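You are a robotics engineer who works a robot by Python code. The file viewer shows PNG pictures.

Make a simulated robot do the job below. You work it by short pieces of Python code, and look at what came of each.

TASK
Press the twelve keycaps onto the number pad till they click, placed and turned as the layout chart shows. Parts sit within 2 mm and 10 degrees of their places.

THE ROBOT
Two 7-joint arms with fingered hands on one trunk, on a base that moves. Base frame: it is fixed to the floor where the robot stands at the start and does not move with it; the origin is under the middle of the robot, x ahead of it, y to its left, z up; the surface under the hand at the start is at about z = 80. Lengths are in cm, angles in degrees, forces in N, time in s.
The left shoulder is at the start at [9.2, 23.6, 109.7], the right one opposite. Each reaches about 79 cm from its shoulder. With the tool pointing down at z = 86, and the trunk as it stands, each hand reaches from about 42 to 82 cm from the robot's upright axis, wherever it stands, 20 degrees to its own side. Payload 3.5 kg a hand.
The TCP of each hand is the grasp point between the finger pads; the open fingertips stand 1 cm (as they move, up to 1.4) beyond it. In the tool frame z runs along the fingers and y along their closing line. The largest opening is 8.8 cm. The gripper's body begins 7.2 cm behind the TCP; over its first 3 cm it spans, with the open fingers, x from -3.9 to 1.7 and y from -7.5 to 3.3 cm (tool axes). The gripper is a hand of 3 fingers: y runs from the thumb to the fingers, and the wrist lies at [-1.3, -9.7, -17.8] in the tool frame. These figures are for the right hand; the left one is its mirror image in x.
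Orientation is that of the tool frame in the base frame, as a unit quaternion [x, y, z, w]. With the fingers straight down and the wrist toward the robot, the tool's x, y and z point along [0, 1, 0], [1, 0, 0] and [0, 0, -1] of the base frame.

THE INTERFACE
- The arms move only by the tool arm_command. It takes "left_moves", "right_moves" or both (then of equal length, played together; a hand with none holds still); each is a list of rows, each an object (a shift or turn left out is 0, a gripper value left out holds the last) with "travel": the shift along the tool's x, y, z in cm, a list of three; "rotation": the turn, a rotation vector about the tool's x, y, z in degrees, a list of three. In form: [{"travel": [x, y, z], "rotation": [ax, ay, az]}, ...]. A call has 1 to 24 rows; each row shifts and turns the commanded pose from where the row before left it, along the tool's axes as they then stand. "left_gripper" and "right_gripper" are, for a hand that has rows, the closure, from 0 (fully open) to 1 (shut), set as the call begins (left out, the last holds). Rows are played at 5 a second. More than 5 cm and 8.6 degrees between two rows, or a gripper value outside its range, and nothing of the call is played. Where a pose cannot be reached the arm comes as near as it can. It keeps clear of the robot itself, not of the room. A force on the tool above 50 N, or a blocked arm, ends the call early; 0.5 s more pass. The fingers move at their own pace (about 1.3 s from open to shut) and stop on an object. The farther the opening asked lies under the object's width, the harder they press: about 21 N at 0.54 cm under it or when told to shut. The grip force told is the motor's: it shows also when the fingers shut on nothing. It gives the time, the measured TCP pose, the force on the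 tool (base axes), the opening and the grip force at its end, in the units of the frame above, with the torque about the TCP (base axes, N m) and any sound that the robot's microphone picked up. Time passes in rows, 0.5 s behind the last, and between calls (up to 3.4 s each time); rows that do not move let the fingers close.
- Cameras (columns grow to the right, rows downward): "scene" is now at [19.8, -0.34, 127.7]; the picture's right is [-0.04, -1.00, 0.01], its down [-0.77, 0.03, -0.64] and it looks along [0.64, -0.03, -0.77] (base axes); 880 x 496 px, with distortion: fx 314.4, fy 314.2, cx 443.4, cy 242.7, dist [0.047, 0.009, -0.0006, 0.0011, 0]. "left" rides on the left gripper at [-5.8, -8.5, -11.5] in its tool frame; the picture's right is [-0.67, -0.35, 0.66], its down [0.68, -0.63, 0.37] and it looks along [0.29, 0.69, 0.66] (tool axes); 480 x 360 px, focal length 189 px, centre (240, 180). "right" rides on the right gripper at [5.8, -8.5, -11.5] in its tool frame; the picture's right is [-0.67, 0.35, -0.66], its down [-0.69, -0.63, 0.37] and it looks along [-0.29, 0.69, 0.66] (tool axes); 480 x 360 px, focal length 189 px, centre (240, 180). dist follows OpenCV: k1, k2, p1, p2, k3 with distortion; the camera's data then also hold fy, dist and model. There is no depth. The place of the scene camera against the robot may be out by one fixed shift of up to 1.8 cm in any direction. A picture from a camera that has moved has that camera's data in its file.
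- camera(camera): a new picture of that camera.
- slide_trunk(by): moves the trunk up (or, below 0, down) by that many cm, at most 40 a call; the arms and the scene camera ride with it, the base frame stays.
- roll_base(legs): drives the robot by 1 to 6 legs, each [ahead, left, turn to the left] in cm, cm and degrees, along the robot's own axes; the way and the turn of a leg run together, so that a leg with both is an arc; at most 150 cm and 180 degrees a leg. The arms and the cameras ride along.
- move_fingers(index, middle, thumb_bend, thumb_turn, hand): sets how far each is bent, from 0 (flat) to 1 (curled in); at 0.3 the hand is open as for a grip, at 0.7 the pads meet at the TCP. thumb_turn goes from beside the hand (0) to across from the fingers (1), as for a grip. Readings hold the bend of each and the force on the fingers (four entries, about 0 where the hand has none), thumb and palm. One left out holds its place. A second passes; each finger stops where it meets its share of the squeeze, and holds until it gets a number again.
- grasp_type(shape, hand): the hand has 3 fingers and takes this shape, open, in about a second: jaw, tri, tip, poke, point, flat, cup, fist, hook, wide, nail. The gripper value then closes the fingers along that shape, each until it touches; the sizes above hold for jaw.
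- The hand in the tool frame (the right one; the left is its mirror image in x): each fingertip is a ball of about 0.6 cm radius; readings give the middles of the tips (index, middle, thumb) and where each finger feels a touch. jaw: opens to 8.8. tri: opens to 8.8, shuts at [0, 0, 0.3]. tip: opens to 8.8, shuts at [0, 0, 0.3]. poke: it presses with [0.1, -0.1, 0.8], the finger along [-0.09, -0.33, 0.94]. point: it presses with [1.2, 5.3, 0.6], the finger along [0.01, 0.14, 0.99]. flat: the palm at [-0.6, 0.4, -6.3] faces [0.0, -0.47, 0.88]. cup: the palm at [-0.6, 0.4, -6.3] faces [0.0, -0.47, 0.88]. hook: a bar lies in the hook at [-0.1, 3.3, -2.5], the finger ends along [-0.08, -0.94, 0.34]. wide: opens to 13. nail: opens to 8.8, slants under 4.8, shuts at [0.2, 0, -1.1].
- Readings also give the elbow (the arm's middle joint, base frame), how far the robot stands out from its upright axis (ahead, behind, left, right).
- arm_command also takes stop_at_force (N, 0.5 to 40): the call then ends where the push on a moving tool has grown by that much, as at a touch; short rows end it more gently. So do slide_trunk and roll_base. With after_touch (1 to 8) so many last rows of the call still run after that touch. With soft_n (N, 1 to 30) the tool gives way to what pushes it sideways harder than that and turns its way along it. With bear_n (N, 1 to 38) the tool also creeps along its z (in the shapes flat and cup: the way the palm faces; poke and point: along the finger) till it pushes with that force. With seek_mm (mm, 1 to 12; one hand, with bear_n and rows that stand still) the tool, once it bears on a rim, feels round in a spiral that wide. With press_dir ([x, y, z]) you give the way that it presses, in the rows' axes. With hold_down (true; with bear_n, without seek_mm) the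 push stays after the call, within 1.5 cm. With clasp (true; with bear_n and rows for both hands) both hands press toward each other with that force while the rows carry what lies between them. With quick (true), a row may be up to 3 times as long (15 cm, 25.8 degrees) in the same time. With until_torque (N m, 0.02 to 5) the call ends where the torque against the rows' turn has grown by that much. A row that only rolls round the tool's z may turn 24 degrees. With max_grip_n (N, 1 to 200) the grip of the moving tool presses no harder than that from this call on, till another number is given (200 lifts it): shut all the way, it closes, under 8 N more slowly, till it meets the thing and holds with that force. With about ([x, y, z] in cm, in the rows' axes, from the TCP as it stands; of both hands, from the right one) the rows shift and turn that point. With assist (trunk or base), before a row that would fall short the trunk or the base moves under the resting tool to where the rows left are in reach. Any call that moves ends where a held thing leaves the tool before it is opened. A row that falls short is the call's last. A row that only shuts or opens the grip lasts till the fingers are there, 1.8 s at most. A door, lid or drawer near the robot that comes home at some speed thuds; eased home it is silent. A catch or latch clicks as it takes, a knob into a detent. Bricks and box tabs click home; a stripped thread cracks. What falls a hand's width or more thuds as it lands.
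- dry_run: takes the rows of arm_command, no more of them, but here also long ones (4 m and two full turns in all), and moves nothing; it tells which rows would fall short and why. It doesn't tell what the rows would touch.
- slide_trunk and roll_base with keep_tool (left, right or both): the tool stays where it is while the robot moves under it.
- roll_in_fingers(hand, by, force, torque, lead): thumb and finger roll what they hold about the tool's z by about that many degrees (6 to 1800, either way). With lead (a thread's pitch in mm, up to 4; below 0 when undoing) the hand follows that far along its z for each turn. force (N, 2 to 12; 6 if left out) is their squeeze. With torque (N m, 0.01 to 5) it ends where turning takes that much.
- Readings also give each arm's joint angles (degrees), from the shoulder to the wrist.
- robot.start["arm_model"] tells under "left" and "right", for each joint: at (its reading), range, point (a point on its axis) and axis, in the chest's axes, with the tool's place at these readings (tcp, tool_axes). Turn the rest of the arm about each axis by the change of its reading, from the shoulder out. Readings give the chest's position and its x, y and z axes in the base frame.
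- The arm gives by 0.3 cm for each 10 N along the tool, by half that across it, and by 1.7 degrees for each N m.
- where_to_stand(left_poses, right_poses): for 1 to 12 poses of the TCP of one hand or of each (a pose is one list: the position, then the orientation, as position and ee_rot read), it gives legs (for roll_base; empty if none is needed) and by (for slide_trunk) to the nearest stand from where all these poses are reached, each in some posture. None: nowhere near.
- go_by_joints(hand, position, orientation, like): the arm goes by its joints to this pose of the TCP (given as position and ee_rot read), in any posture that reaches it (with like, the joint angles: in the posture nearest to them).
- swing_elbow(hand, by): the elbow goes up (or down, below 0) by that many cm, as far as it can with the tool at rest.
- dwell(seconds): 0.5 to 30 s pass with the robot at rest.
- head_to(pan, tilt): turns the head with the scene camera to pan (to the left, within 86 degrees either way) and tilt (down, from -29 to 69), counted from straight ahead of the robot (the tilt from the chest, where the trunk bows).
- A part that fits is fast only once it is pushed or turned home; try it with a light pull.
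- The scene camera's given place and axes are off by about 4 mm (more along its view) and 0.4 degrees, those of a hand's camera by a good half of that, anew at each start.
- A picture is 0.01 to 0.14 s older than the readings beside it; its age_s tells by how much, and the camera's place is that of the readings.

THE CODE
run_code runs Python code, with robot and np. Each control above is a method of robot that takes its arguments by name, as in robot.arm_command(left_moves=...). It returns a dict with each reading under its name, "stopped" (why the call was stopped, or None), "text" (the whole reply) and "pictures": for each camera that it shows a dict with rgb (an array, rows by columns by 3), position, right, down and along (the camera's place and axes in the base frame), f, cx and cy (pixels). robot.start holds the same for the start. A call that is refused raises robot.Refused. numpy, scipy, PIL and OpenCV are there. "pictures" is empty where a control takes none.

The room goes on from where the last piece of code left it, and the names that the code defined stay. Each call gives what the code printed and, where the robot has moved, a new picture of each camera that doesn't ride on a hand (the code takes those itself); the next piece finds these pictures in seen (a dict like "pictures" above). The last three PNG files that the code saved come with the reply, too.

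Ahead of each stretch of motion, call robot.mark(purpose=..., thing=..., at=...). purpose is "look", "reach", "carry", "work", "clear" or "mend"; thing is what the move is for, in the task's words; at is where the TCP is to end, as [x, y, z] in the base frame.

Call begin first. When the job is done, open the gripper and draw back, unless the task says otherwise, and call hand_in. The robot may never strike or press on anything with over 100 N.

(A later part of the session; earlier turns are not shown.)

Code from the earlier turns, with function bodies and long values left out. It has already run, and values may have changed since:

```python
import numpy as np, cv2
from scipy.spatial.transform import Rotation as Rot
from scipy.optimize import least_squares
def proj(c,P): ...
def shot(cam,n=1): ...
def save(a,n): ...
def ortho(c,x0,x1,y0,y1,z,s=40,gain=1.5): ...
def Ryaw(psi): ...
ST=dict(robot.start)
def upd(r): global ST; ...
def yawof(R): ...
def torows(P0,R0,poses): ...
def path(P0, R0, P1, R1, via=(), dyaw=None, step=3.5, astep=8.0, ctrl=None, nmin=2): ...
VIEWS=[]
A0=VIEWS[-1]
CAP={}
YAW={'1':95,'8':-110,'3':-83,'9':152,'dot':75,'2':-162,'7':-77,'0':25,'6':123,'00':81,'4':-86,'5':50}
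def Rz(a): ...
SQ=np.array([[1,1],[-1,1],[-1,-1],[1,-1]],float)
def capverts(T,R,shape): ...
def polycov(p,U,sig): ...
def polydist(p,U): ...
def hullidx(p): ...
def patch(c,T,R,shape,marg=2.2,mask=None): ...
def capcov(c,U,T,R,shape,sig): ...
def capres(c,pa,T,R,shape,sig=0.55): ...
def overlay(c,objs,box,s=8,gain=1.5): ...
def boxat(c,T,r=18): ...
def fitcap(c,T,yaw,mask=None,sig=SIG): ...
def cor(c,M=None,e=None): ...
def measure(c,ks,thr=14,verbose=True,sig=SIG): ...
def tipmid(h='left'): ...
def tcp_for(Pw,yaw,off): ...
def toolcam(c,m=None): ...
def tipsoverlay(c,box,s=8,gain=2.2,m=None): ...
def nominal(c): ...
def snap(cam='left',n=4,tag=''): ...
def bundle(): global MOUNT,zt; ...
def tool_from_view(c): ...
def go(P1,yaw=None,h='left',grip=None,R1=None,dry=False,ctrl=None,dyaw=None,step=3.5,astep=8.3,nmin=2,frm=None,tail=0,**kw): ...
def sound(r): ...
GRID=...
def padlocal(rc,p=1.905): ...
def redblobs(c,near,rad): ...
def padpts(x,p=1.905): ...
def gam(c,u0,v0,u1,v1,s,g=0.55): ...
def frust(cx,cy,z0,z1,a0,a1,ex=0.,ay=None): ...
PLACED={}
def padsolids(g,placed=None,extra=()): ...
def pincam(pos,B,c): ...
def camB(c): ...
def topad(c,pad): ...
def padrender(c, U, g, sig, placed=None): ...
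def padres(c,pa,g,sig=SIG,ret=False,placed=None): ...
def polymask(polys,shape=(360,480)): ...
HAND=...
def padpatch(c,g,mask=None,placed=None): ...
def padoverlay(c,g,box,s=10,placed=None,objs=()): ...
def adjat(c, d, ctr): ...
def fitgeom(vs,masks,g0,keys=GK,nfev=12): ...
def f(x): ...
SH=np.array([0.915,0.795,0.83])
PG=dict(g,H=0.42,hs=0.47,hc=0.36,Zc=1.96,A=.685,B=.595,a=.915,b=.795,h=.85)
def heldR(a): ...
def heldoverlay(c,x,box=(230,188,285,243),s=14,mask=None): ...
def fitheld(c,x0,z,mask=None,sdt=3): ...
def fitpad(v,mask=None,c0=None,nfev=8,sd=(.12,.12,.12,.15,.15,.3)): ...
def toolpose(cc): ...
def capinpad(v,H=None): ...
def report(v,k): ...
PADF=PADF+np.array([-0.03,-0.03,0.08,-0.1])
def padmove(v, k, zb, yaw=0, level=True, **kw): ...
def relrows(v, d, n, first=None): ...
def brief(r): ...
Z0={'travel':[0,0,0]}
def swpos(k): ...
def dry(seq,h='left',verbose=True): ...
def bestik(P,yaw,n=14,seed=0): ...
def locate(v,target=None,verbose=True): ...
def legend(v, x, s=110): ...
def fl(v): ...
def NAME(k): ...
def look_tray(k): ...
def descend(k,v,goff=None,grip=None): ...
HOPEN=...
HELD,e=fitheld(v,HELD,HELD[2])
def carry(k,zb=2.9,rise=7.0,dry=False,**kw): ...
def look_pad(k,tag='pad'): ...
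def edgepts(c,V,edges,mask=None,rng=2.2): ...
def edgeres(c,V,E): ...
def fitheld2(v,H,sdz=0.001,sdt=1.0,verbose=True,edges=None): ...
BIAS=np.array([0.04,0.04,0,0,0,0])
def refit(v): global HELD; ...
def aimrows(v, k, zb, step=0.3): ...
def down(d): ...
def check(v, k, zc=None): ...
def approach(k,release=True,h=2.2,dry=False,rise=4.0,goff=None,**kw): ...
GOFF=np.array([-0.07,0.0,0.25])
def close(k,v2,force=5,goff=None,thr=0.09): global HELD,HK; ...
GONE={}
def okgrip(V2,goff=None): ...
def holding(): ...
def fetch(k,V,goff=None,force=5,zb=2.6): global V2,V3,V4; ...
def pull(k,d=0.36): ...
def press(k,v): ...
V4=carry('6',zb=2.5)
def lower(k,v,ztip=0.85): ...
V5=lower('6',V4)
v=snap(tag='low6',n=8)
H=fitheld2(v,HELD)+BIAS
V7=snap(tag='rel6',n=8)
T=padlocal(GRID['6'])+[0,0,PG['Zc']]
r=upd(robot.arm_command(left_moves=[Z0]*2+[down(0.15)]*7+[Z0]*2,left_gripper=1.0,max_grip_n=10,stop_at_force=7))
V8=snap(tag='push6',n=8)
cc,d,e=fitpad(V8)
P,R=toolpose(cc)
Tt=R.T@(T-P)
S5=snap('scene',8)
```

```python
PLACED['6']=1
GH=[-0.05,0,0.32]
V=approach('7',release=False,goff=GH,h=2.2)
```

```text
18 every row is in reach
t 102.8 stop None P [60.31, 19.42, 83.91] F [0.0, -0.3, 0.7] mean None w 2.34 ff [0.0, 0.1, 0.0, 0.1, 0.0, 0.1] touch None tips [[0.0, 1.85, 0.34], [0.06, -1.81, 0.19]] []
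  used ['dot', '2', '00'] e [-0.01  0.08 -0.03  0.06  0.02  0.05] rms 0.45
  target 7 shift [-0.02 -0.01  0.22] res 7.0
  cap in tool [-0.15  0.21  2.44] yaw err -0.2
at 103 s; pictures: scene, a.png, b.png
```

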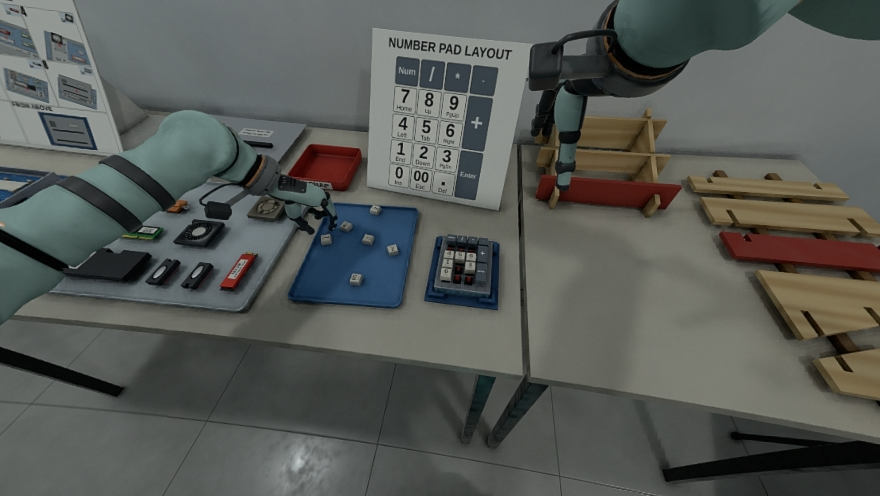

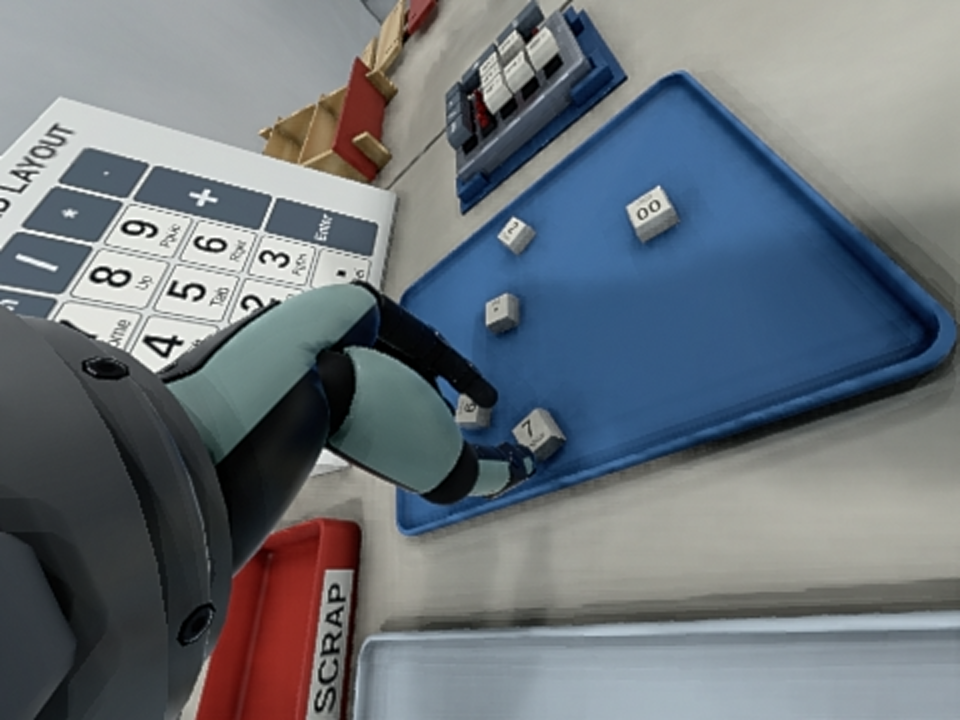

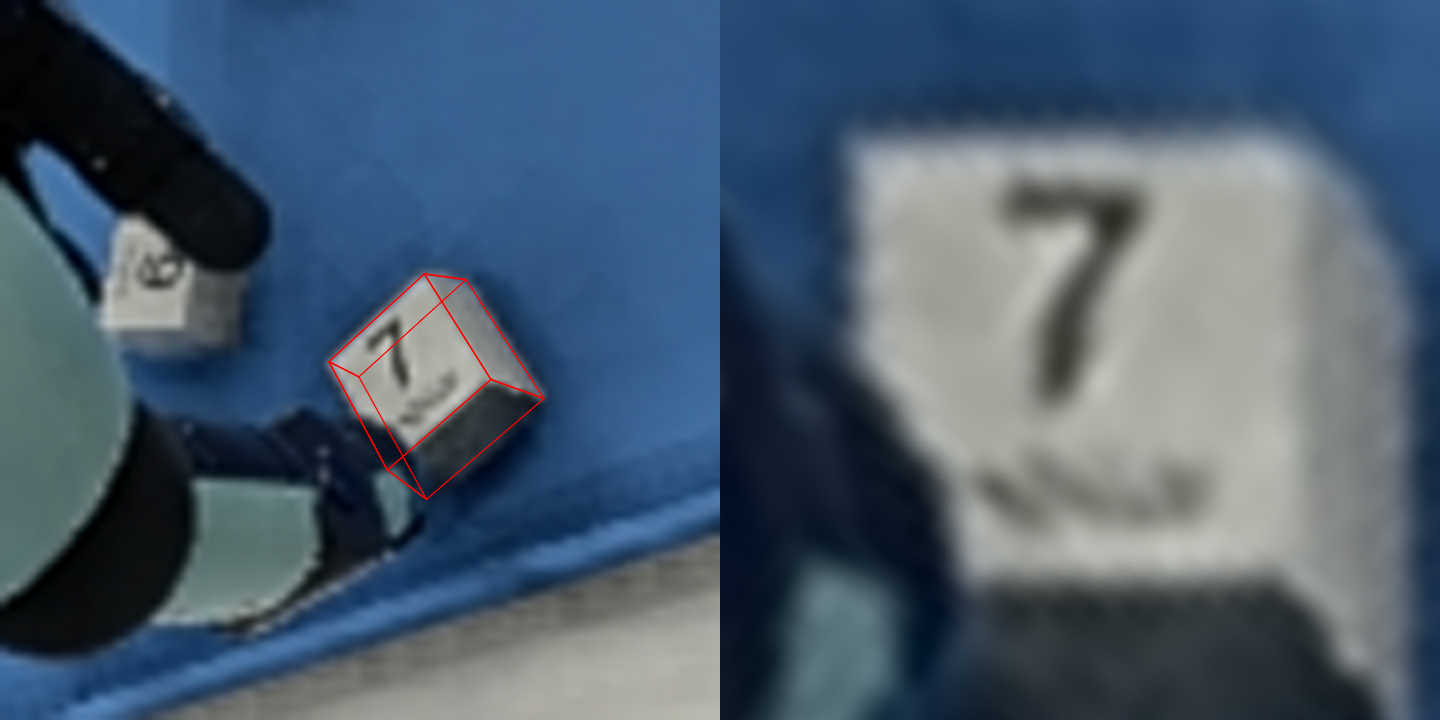

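```python
def rimview(k,views,z,yaw,r=4,s=60):
    t=[];C=CAP[k]
    for v in views:
        im=ortho(cor(v,e=v.get('e')),C[0]-r,C[0]+r,C[1]-r,C[1]+r,z,s,1.9).copy()
        for sg in (1,-1):
            p=sg*1.8*np.array([np.cos(np.radians(yaw)),np.sin(np.radians(yaw))]);cv2.circle(im,(int((r-p[1])*s),int((r-p[0])*s)),int(.6*s),(255,255,0),1)
        q=(SQ*SH[0])@Rz(YAW[k])[:2,:2].T;cv2.polylines(im,[np.int32(np.c_[(r-q[:,1])*s,(r-q[:,0])*s])],True,(255,0,0),1)
        t.append(im)
    return np.hstack(t)
pre3=[v for v in VIEWS if v.get('tag')=='pre3'][0];pre4=[v for v in VIEWS if v.get('tag')=='pre4'][0]
save(np.vstack([rimview('7',[V,pre3,pre4,A0],z,-78) for z in (81.2,80.7)]),'a.png')
```

```text
at 103 s; pictures: a.png
```

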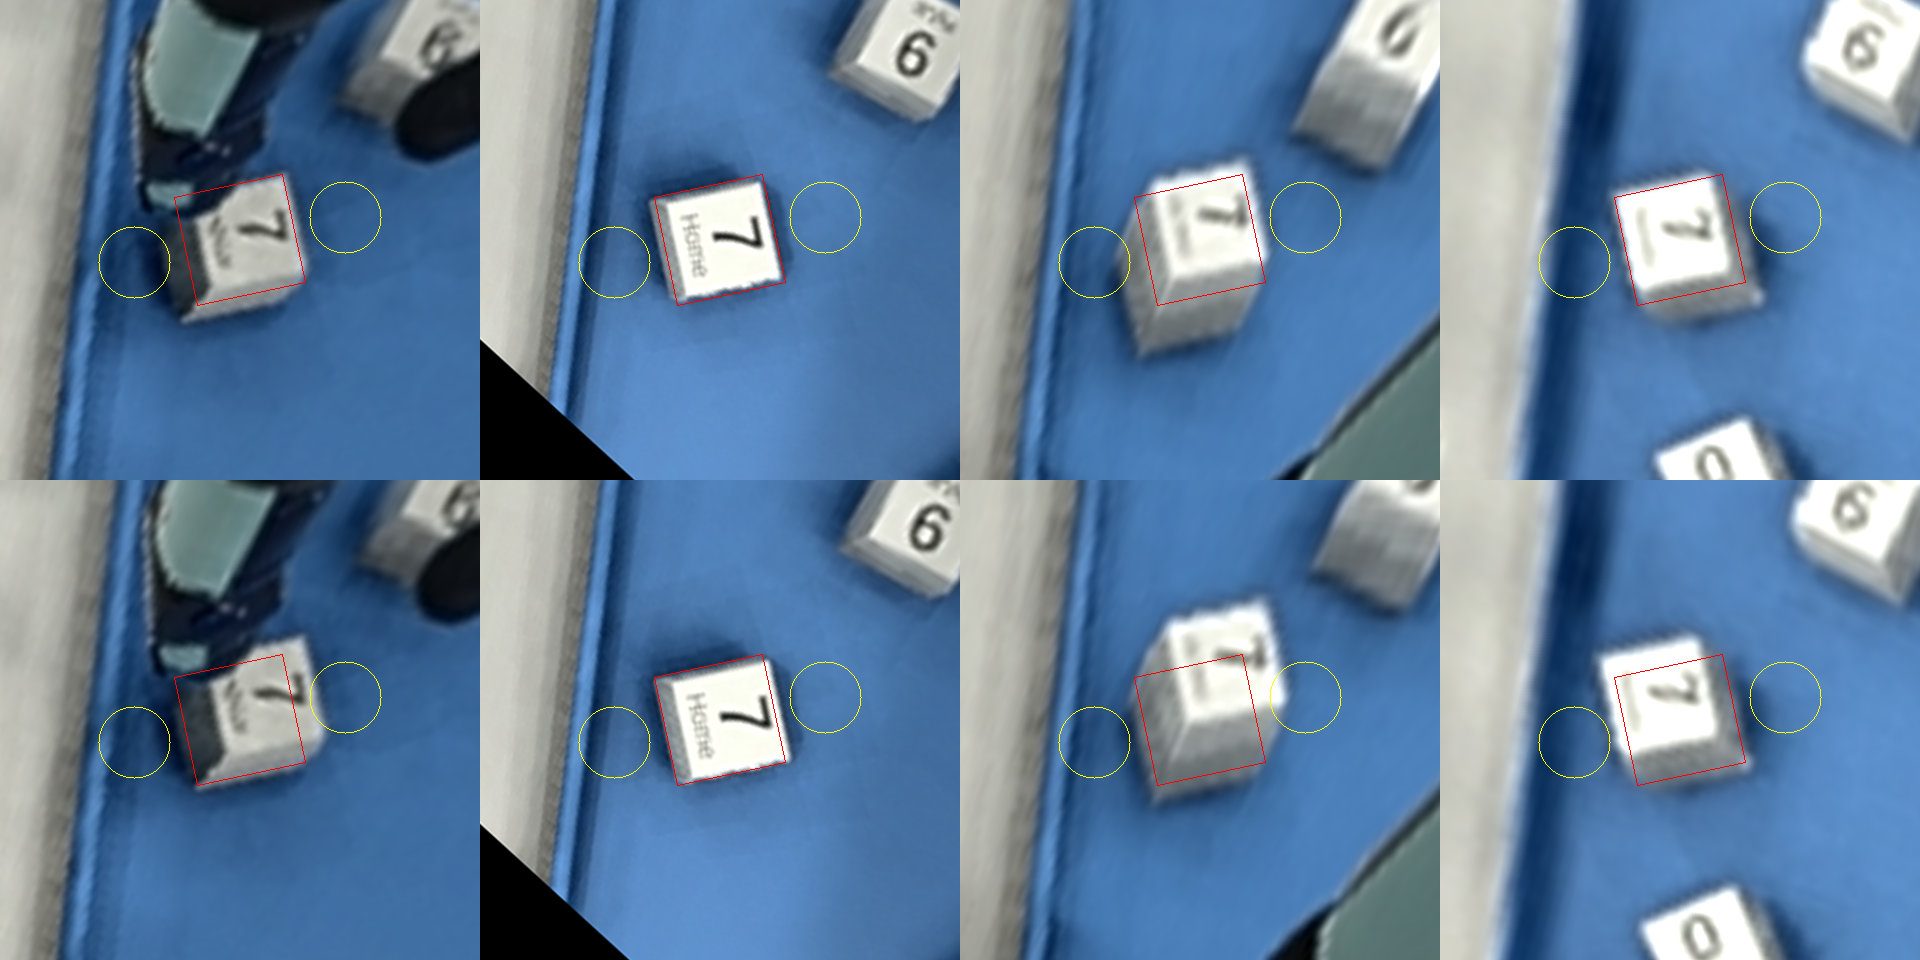

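```python
def close(k,v2,force=5,goff=None,thr=0.08,gain=0.6):
    global HELD,HK
    goff=GOFF if goff is None else np.array(goff);d=v2['ct']-goff
    d=np.where(np.abs(d)>[0.15,9,thr],d*gain,0)
    rows=([{'travel':fl(d)}]+[Z0]*4) if d.any() else [Z0]
    r=upd(robot.arm_command(left_moves=rows,left_gripper=1.0,max_grip_n=force));brief(r)
    v=snap(tag='held'+k,n=8)
    C=CAP.pop(k);GONE[k]=C;P,R=locate(v);z=(R.T@(C-P))[2];print('  z in tool',round(z,2),'expected',round(v2['ct'][2]-d[2]/gain,2))
    z=0.7*z+0.3*(v2['ct'][2]-d[2]/gain)-0.02
    HELD,e=fitheld(v,[v2['ct'][0]-d[0],v2['ct'][1],z,0,0,0],z);HK=k;HELD[3:]=0;refit(v)
    save(np.hstack([heldoverlay(v2,np.r_[v2['ct'],0,0,0],s=12),heldoverlay(v,HELD-BIAS,s=12)]),'c.png');return v
fetch('7',V,goff=[-0.05,-0.13,0.32],force=2.5,zb=2.5)
```

```text
t 103.8 stop None P [60.28, 18.97, 81.64] F [-1.1, 0.7, -0.2] mean None w 2.34 ff [0.0, 0.0, 0.0, 0.0, 0.1, 0.1] touch None tips [[0.0, 1.85, 0.34], [0.06, -1.81, 0.19]] []
  used ['dot', '2', '00'] e [ 0.03  0.01  0.04 -0.01 -0.01  0.05] rms 0.29
  target 7 shift [ 0.01 -0.02 -0.69] res 8.4
  cap in tool [-0.02 -0.29  0.33] yaw err 0.5 tilt [-0.2  0.2]
t 105.2 stop None P [60.28, 18.97, 81.67] F [-0.5, -0.5, 0.0] mean [0.11, 0.24, -0.04] w 1.16 ff [2.8, 0.0, 0.0, 0.0, 2.8, 0.0] touch [[-0.03, 0.77, 0.38], None, [0.07, -0.79, 0.42]] tips [[-0.07, 1.09, 0.27], [-0.04, -1.31, 0.22]] []
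  used ['dot', '2', '00'] e [ 0.03  0.01  0.04 -0.   -0.01  0.06] rms 0.3
  z in tool 0.36 expected 0.33
  edge fit [-0.07 -0.02  0.33  0.12 -0.05  0.77] grow 0.15 {(0, 1): (5, 0.24), (0, 3): (2, 0.08), (3, 7): (4, 0.09), (7, 6): (19, 0.17), (6, 5): (1, -0.56)}
16 every row is in reach
t 109.1 stop stopped in row 16 (left hand): the held thing left the tool; the commanded pose is now the measured one P [54.83, -4.43, 86.12] F [0.0, 0.0, 0.2] mean None w 0.03 ff [0.0, 0.1, 0.0, 0.1, 0.0, 0.1] touch None tips [[-0.11, 0.48, 0.5], [0.03, -0.81, 0.27]] []
  pad fit [-0.054  0.032  0.014  0.433  0.621 -0.049] 0.3
cap bottom rel. switch [-0.035 -0.223  2.513] (stem top 1.25) tilt [ 0.4 -0.5] yaw -0.9
  edge fit [ 0.06 -0.12  0.33 -0.15  0.06  1.47] grow 0.12 {(0, 1): (0, 0.0), (0, 3): (0, 0.0), (3, 7): (2, 0.6), (7, 6): (6, -0.07), (6, 5): (5, 0.17)}
cap bottom rel. switch [-0.136 -0.091  2.515] (stem top 1.25) tilt [ 0.4 -0.5] yaw -1.6
at 109 s; pictures: scene, c.png, a.png, b.png
```

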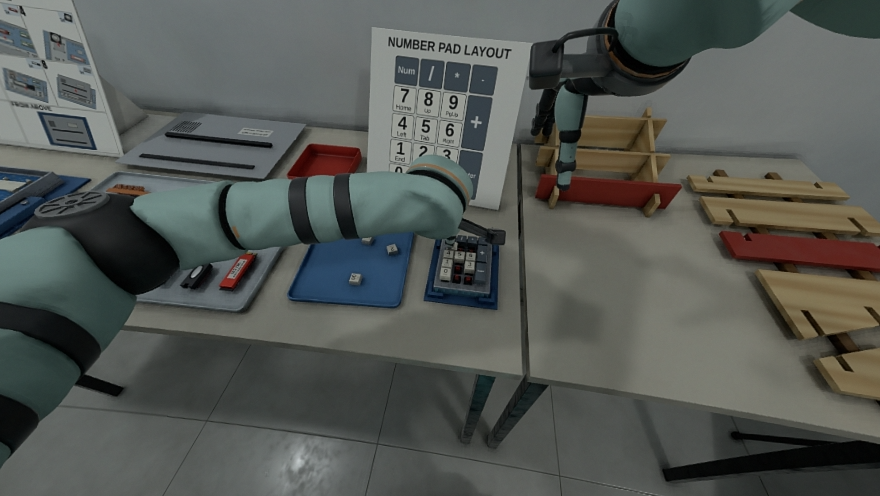

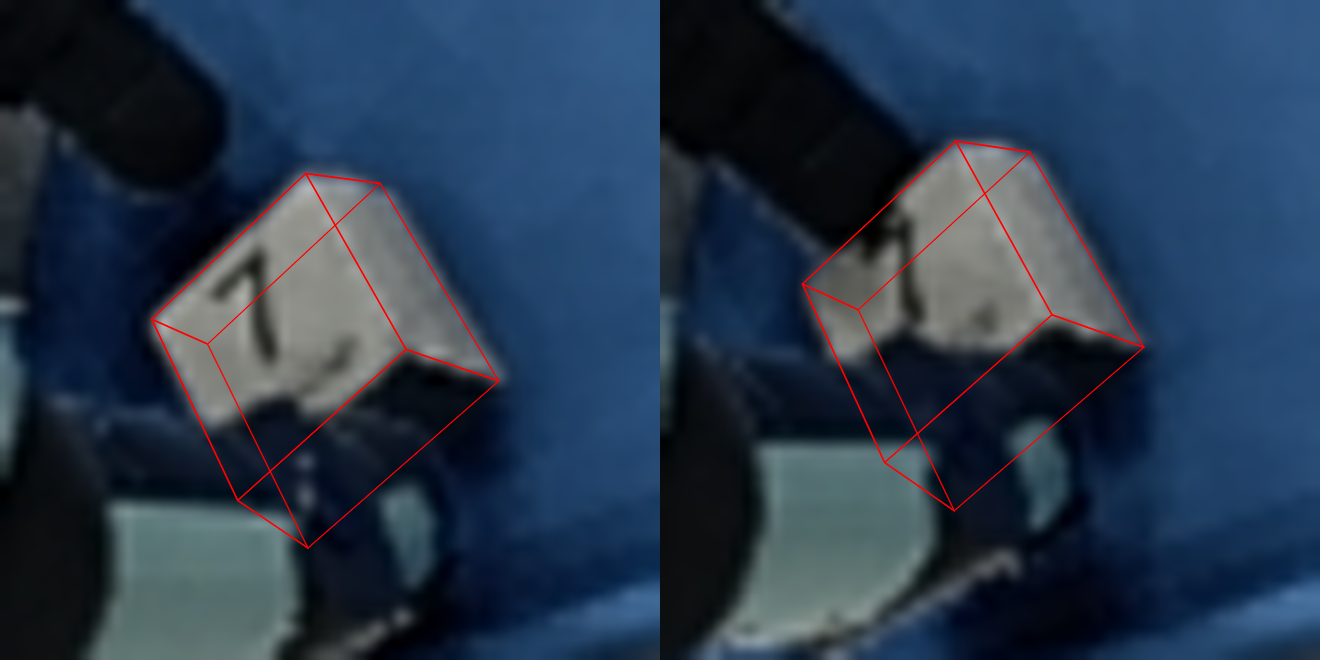

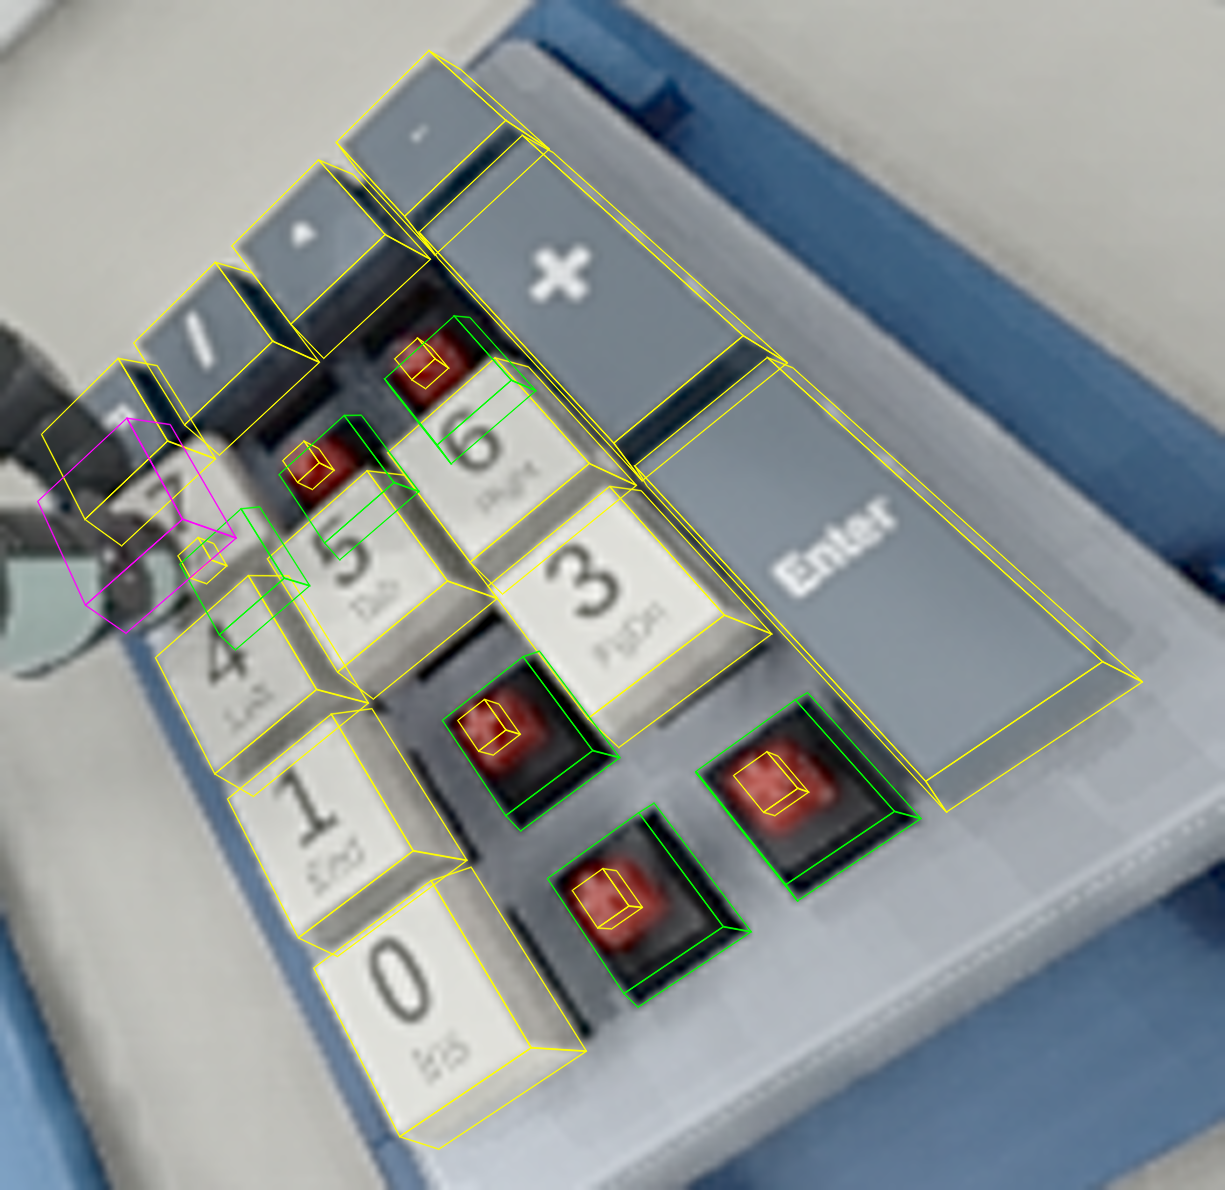

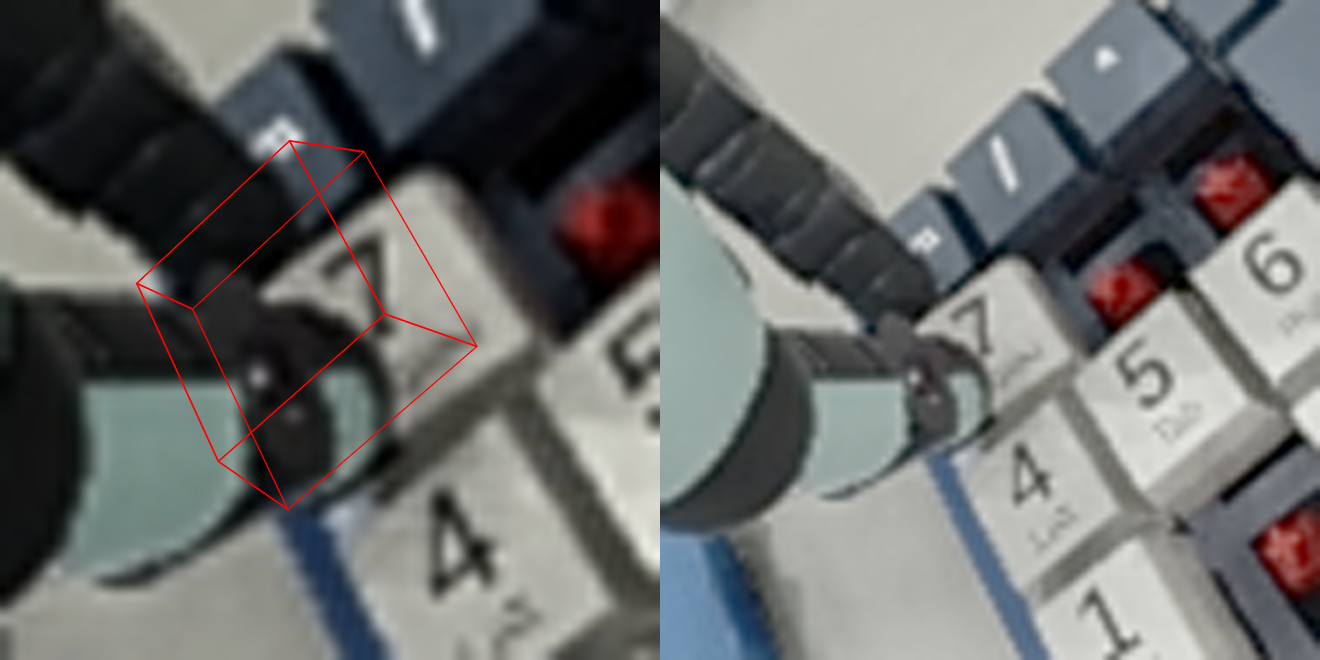

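```python
print(ST['text'].split('head pan')[1])
V4['rgb']=shot('left',12)['rgb'];R7=snap('right',10);S7=snap('scene',10)
T7=padlocal(GRID['7'])+[0,0,PG['Zc']]
cr=topad(cor(R7),PADF);cs_=topad(cor(S7),PADF)
save(padoverlay(V4['pc'],PG,(240,185,300,245),16,placed=dict(PLACED,**{'7':1})),'a.png')
u,v=proj(cr,T7)[0].astype(int);u2,v2=proj(cs_,T7)[0].astype(int)
save(np.hstack([gam(R7,u-25,v-25,u+35,v+35,14),gam(S7,u2-25,v2-25,u2+35,v2+35,14)]),'b.png')
save(gam(V4,240,185,300,245,16,0.7),'c.png')
```

```text
, tilt: [-2.4, 38.4]
stopped in row 16 (left hand): the held thing left the tool; the commanded pose is now the measured one
at 109 s; pictures: a.png, b.png, c.png
```

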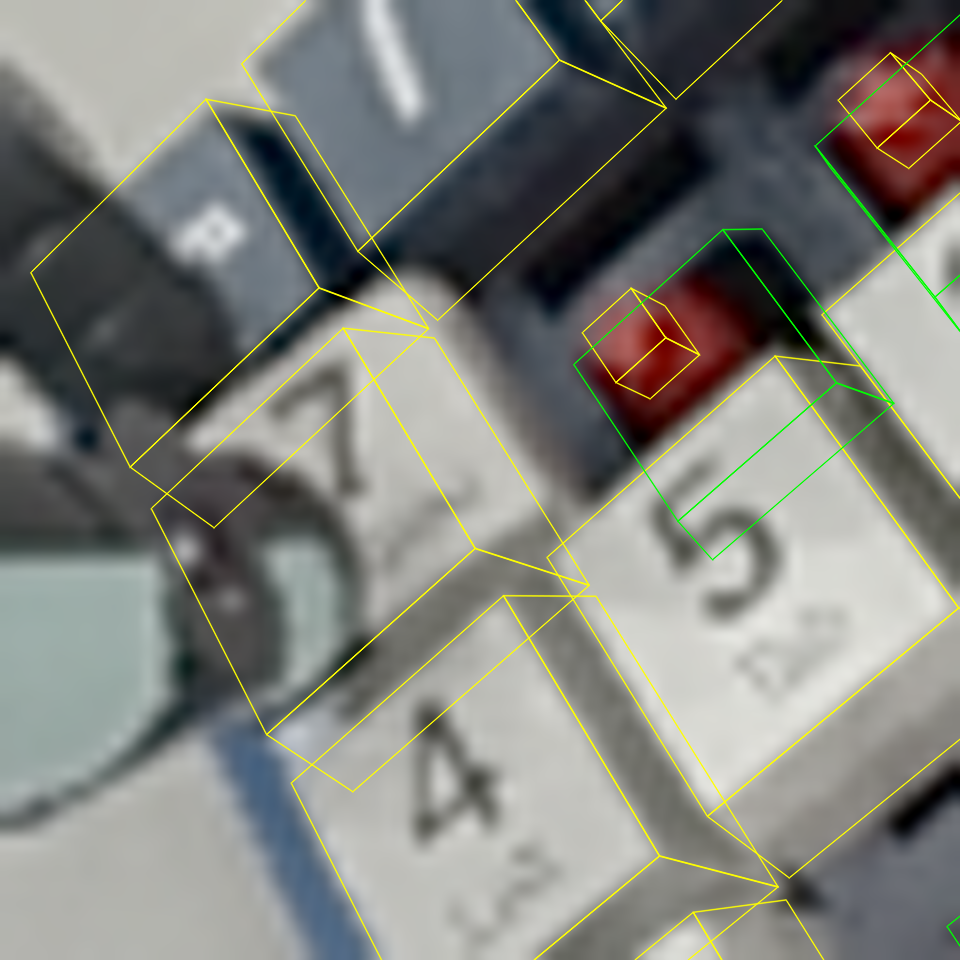

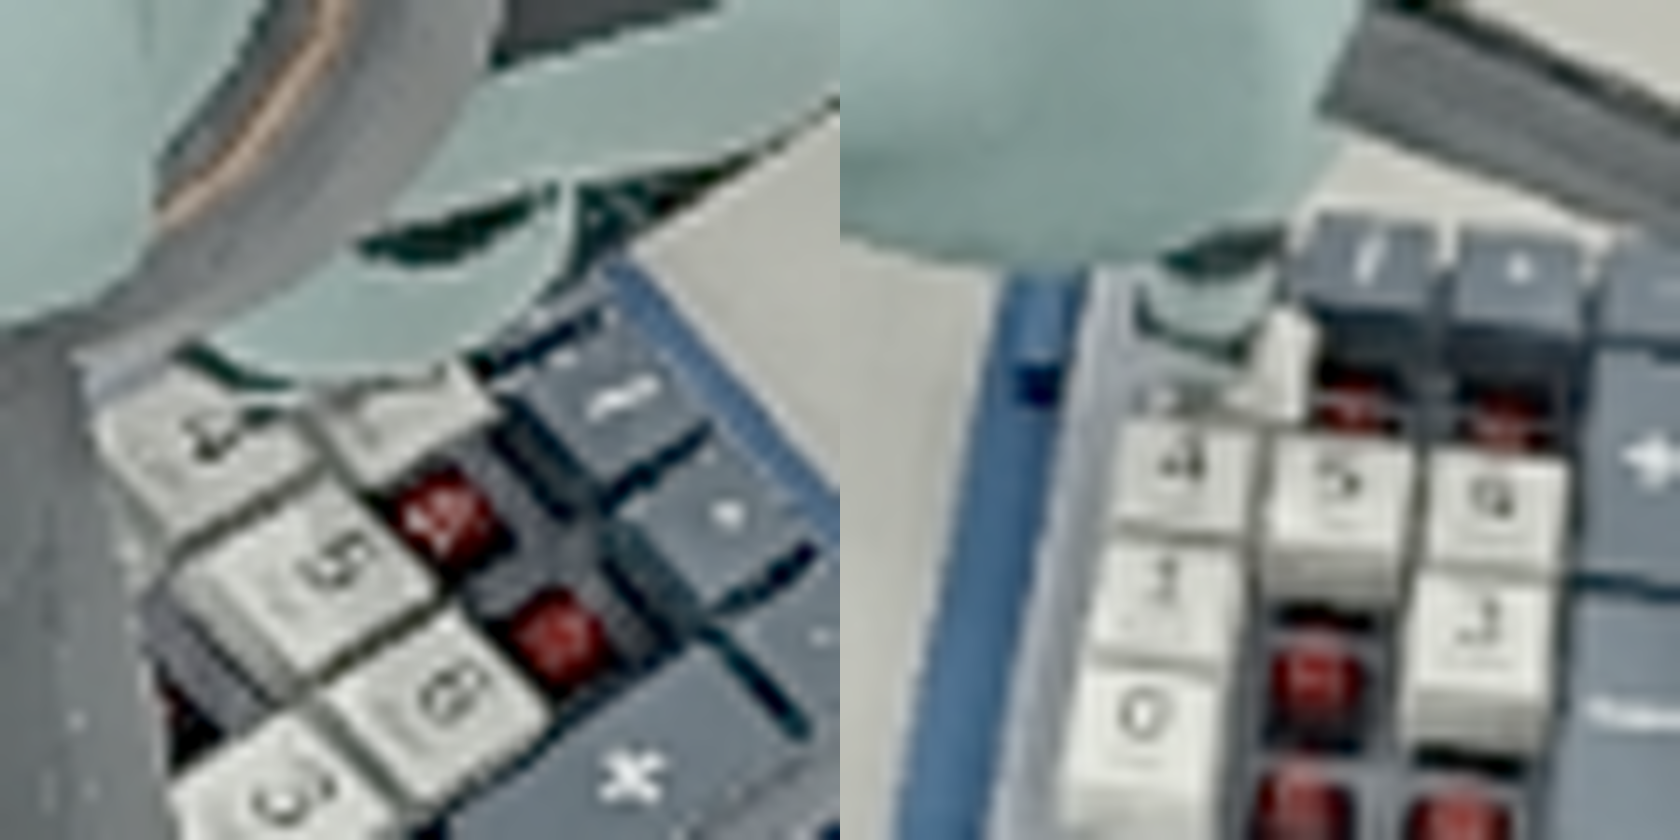

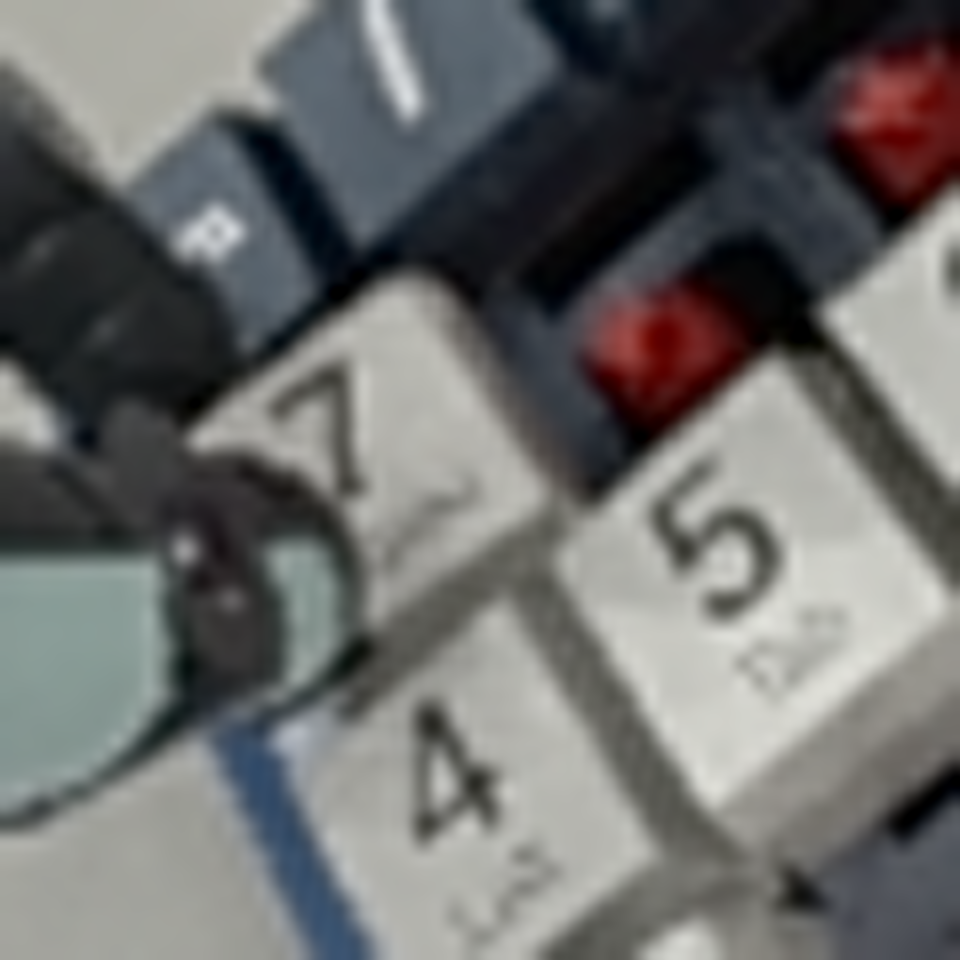

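```python
def maskabove(c,pts):return polymask([pts],c['rgb'].shape[:2])
u0r,v0r=u-25,v-25;u0s,v0s=u2-25,v2-25
mr=polymask([[(0,0),(200,0),(u0r+50,v0r+15),(u0r+37,v0r+30),(u0r+27,v0r+36),(u0r+20,v0r+31),(u0r+12,v0r+28),(u0r+14,v0r+70),(u0r+14,360),(0,360)]])
ms=polymask([[(300,100),(u0s+80,100),(u0s+80,v0s+14),(u0s+36,v0s+14),(u0s+36,v0s+30),(300,v0s+30)]],(496,880))
cr,d,e=fitpad(R7,mask=mr,sd=(.2,.2,.2,.15,.15,.3));print(d.round(2),e);cs_,d,e=fitpad(S7,mask=ms,sd=(.3,.3,.3,.15,.15,.3));print(d.round(2),e)
m7=HAND|polymask([[(250,195),(270,198),(280,217),(262,232),(245,215)]]);cl,d,e=fitpad(V4,mask=m7);print(d.round(2),e)
Lp=lambda x,y:np.array([240+x/16,185+y/16]);Rp=lambda x,y:np.array([u0r+x/14,v0r+y/14]);Sp=lambda x,y:np.array([u0s+x/14,v0s+y/14])
# vertices: 0 far-left, 1 near-left, 2 near-right, 3 far-right (top), 4..7 below
def linedist(p,a,b,q):
    e=p[b]-p[a];return np.cross(e,q-p[a])/np.linalg.norm(e)
def f(x):
    V_=capverts(x[:3],Rot.from_rotvec(np.radians(x[3:])).as_matrix(),SH);pl,pr,ps=proj(cl,V_),proj(cr,V_),proj(cs_,V_)
    return np.r_[(pl[3]-Lp(408,266))/.4,(pl[2]-Lp(550,502))/.4,linedist(pl,0,3,Lp(192,440))/.3,linedist(pl,1,2,Lp(365,628))/.3,linedist(pl,7,6,Lp(510,372))/.4,linedist(pl,7,6,Lp(578,480))/.4,
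       (pr[3]-Rp(497,410))/.4,(pr[2]-Rp(380,485))/.4,linedist(pr,1,2,Rp(325,412))/.4,(ps[3]-Sp(475,320))/.5,linedist(ps,2,3,Sp(462,400))/.4]
s=least_squares(f,np.r_[T7,0,0,0]);x7=s.x;print('top centre rel. place',(x7[:3]-T7).round(2),'rot',x7[3:].round(1),s.fun.round(1),np.sqrt(np.diag(np.linalg.inv(s.jac.T@s.jac))).round(2))
V_=capverts(x7[:3],Rot.from_rotvec(np.radians(x7[3:])).as_matrix(),SH);print((V_-np.r_[T7[:2],0]).round(2),(V_[4:].mean(0)-np.r_[T7[:2],0]).round(2))
save(padoverlay(cl,PG,(240,185,300,245),16,objs=[V_]),'a.png')
save(np.hstack([padoverlay(cr,PG,(u0r,v0r,u0r+60,v0r+60),14,objs=[V_]),padoverlay(cs_,PG,(u0s,v0s,u0s+60,v0s+60),14,objs=[V_])]),'b.png')
P,R=toolpose(cl);print('tcp in pad rel 7',(P-np.r_[T7[:2],0]).round(2))
```

```text
[ 0.03  0.02 -0.31  0.02 -0.03 -0.23] 0.28686438478386317
[ 0.36 -0.01 -0.49  0.08  0.12  0.15] 0.2684325041381182
[-0.05  0.03  0.02  0.49  0.59 -0.02] 0.3008069920384325
top centre rel. place [-0.09 -0.54  0.23] rot [13.8 -0.3  1.3] [-0.   1.5  0.3 -1.6  1.1  0.4  0.5  1.2 -0.6 -0.4 -1.9 -0.4 -1.6 -1.
 -0.3  0.7] [0.07 0.04 0.12 1.85 2.04 1.11]
[[ 0.69  0.24  2.38]
 [-0.9   0.21  2.37]
 [-0.86 -1.33  1.99]
 [ 0.73 -1.3   2.  ]
 [ 0.81  0.56  1.61]
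 [-1.02  0.52  1.59]
 [-0.98 -1.25  1.16]
 [ 0.85 -1.21  1.17]] [-0.08 -0.35  1.38]
tcp in pad rel 7 [-0.05 -0.2   3.68]
at 109 s; pictures: a.png, b.png
```

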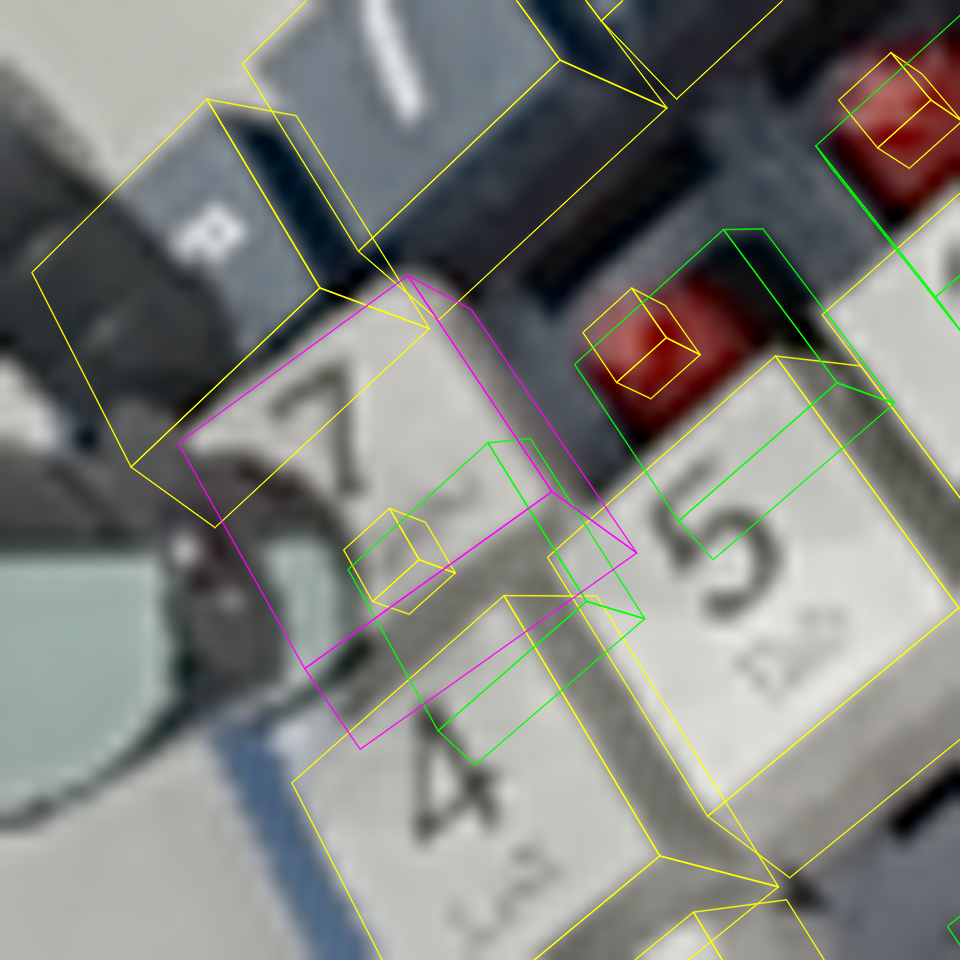

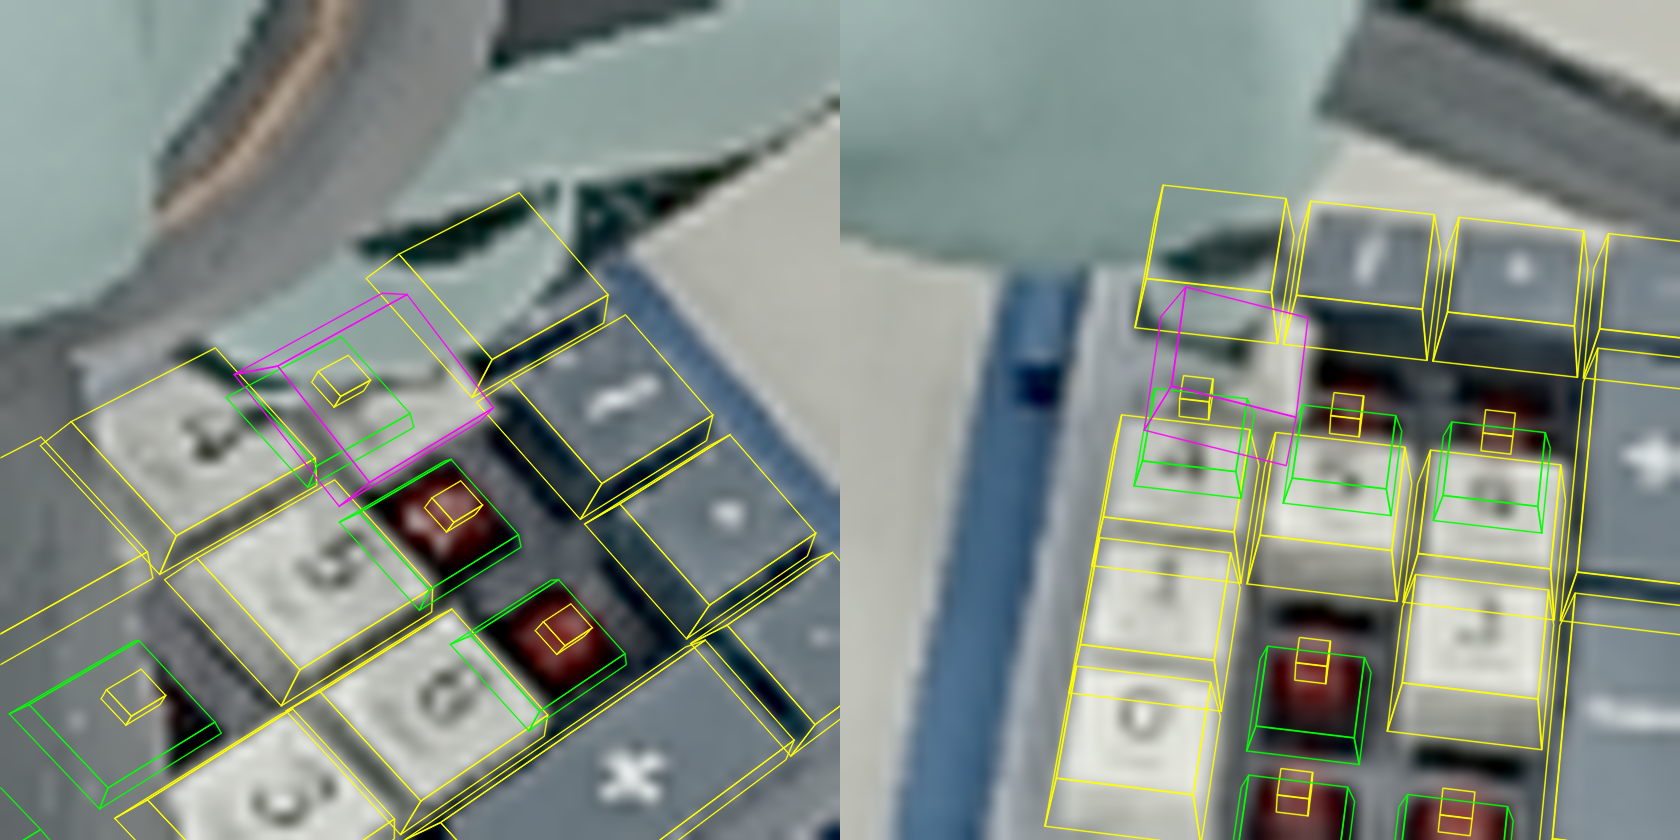

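```python
P,R=toolpose(cl)
robot.mark(purpose='mend',thing='keycap 7',at=fl(swpos('7')+[0,0,2.3]))
R1=Ryaw(-90);P1=np.r_[T7[:2],4.3]-R1@np.array([-0.05,0,0])
lead=[(P+[0,0,0.8],R)]
rows=torows(P,R,lead+path(lead[0][0],R,P1,R1,dyaw=-90-yawof(R),ctrl=[P+[0,0,1.6]],astep=8.4))+[Z0]*2
print(robot.dry_run(left_moves=rows)['text'].split('\n')[0])
r=upd(robot.arm_command(left_moves=rows,left_gripper=0.63));brief(r)
W=snap(tag='mend7',n=10);HW=polymask([[(0,140),(80,180),(130,155),(178,138),(193,141),(236,172),(250,188),(250,201),(243,204),(229,201),(235,220),(246,221),(258,219),(270,224),(274,240),(263,248),(247,253),(236,253),(222,256),(209,252),(167,228),(142,246),(118,286),(112,360),(0,360)]])
c0=topad(cor(W),PADF);mk=polymask([proj(c0,V_)[hullidx(proj(c0,V_))]]);mk=cv2.dilate(mk.astype(np.uint8),np.ones((7,7),np.uint8))>0
cw,d,e=fitpad(W,mask=HW|mk);print(d.round(2),e);P,R=toolpose(cw);print('tcp rel 7',(P-np.r_[T7[:2],0]).round(2),yawof(R))
save(padoverlay(cw,PG,(230,160,320,250),11,objs=[V_]),'a.png');save(gam(W,230,160,320,250,11,0.7),'b.png')
S7=snap('scene',10);save(gam(S7,430,225,500,295,12),'c.png')
```

```text
every row is in reach
t 113.1 stop None P [55.05, -3.97, 86.57] F [1.0, 0.1, 0.0] mean [0.01, 0.31, 0.03] w 3.11 ff [0.0, 0.0, 0.0, 0.0, 0.1, 0.0] touch None tips [[-0.04, 2.21, 0.34], [-0.07, -2.25, 0.32]] []
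[ 0.04 -0.08 -0.15 -0.11  0.13 -0.13] 0.34170456416656475
tcp rel 7 [0.12 0.16 4.01] -90.0466466103974
at 113 s; pictures: scene, a.png, b.png, c.png
```

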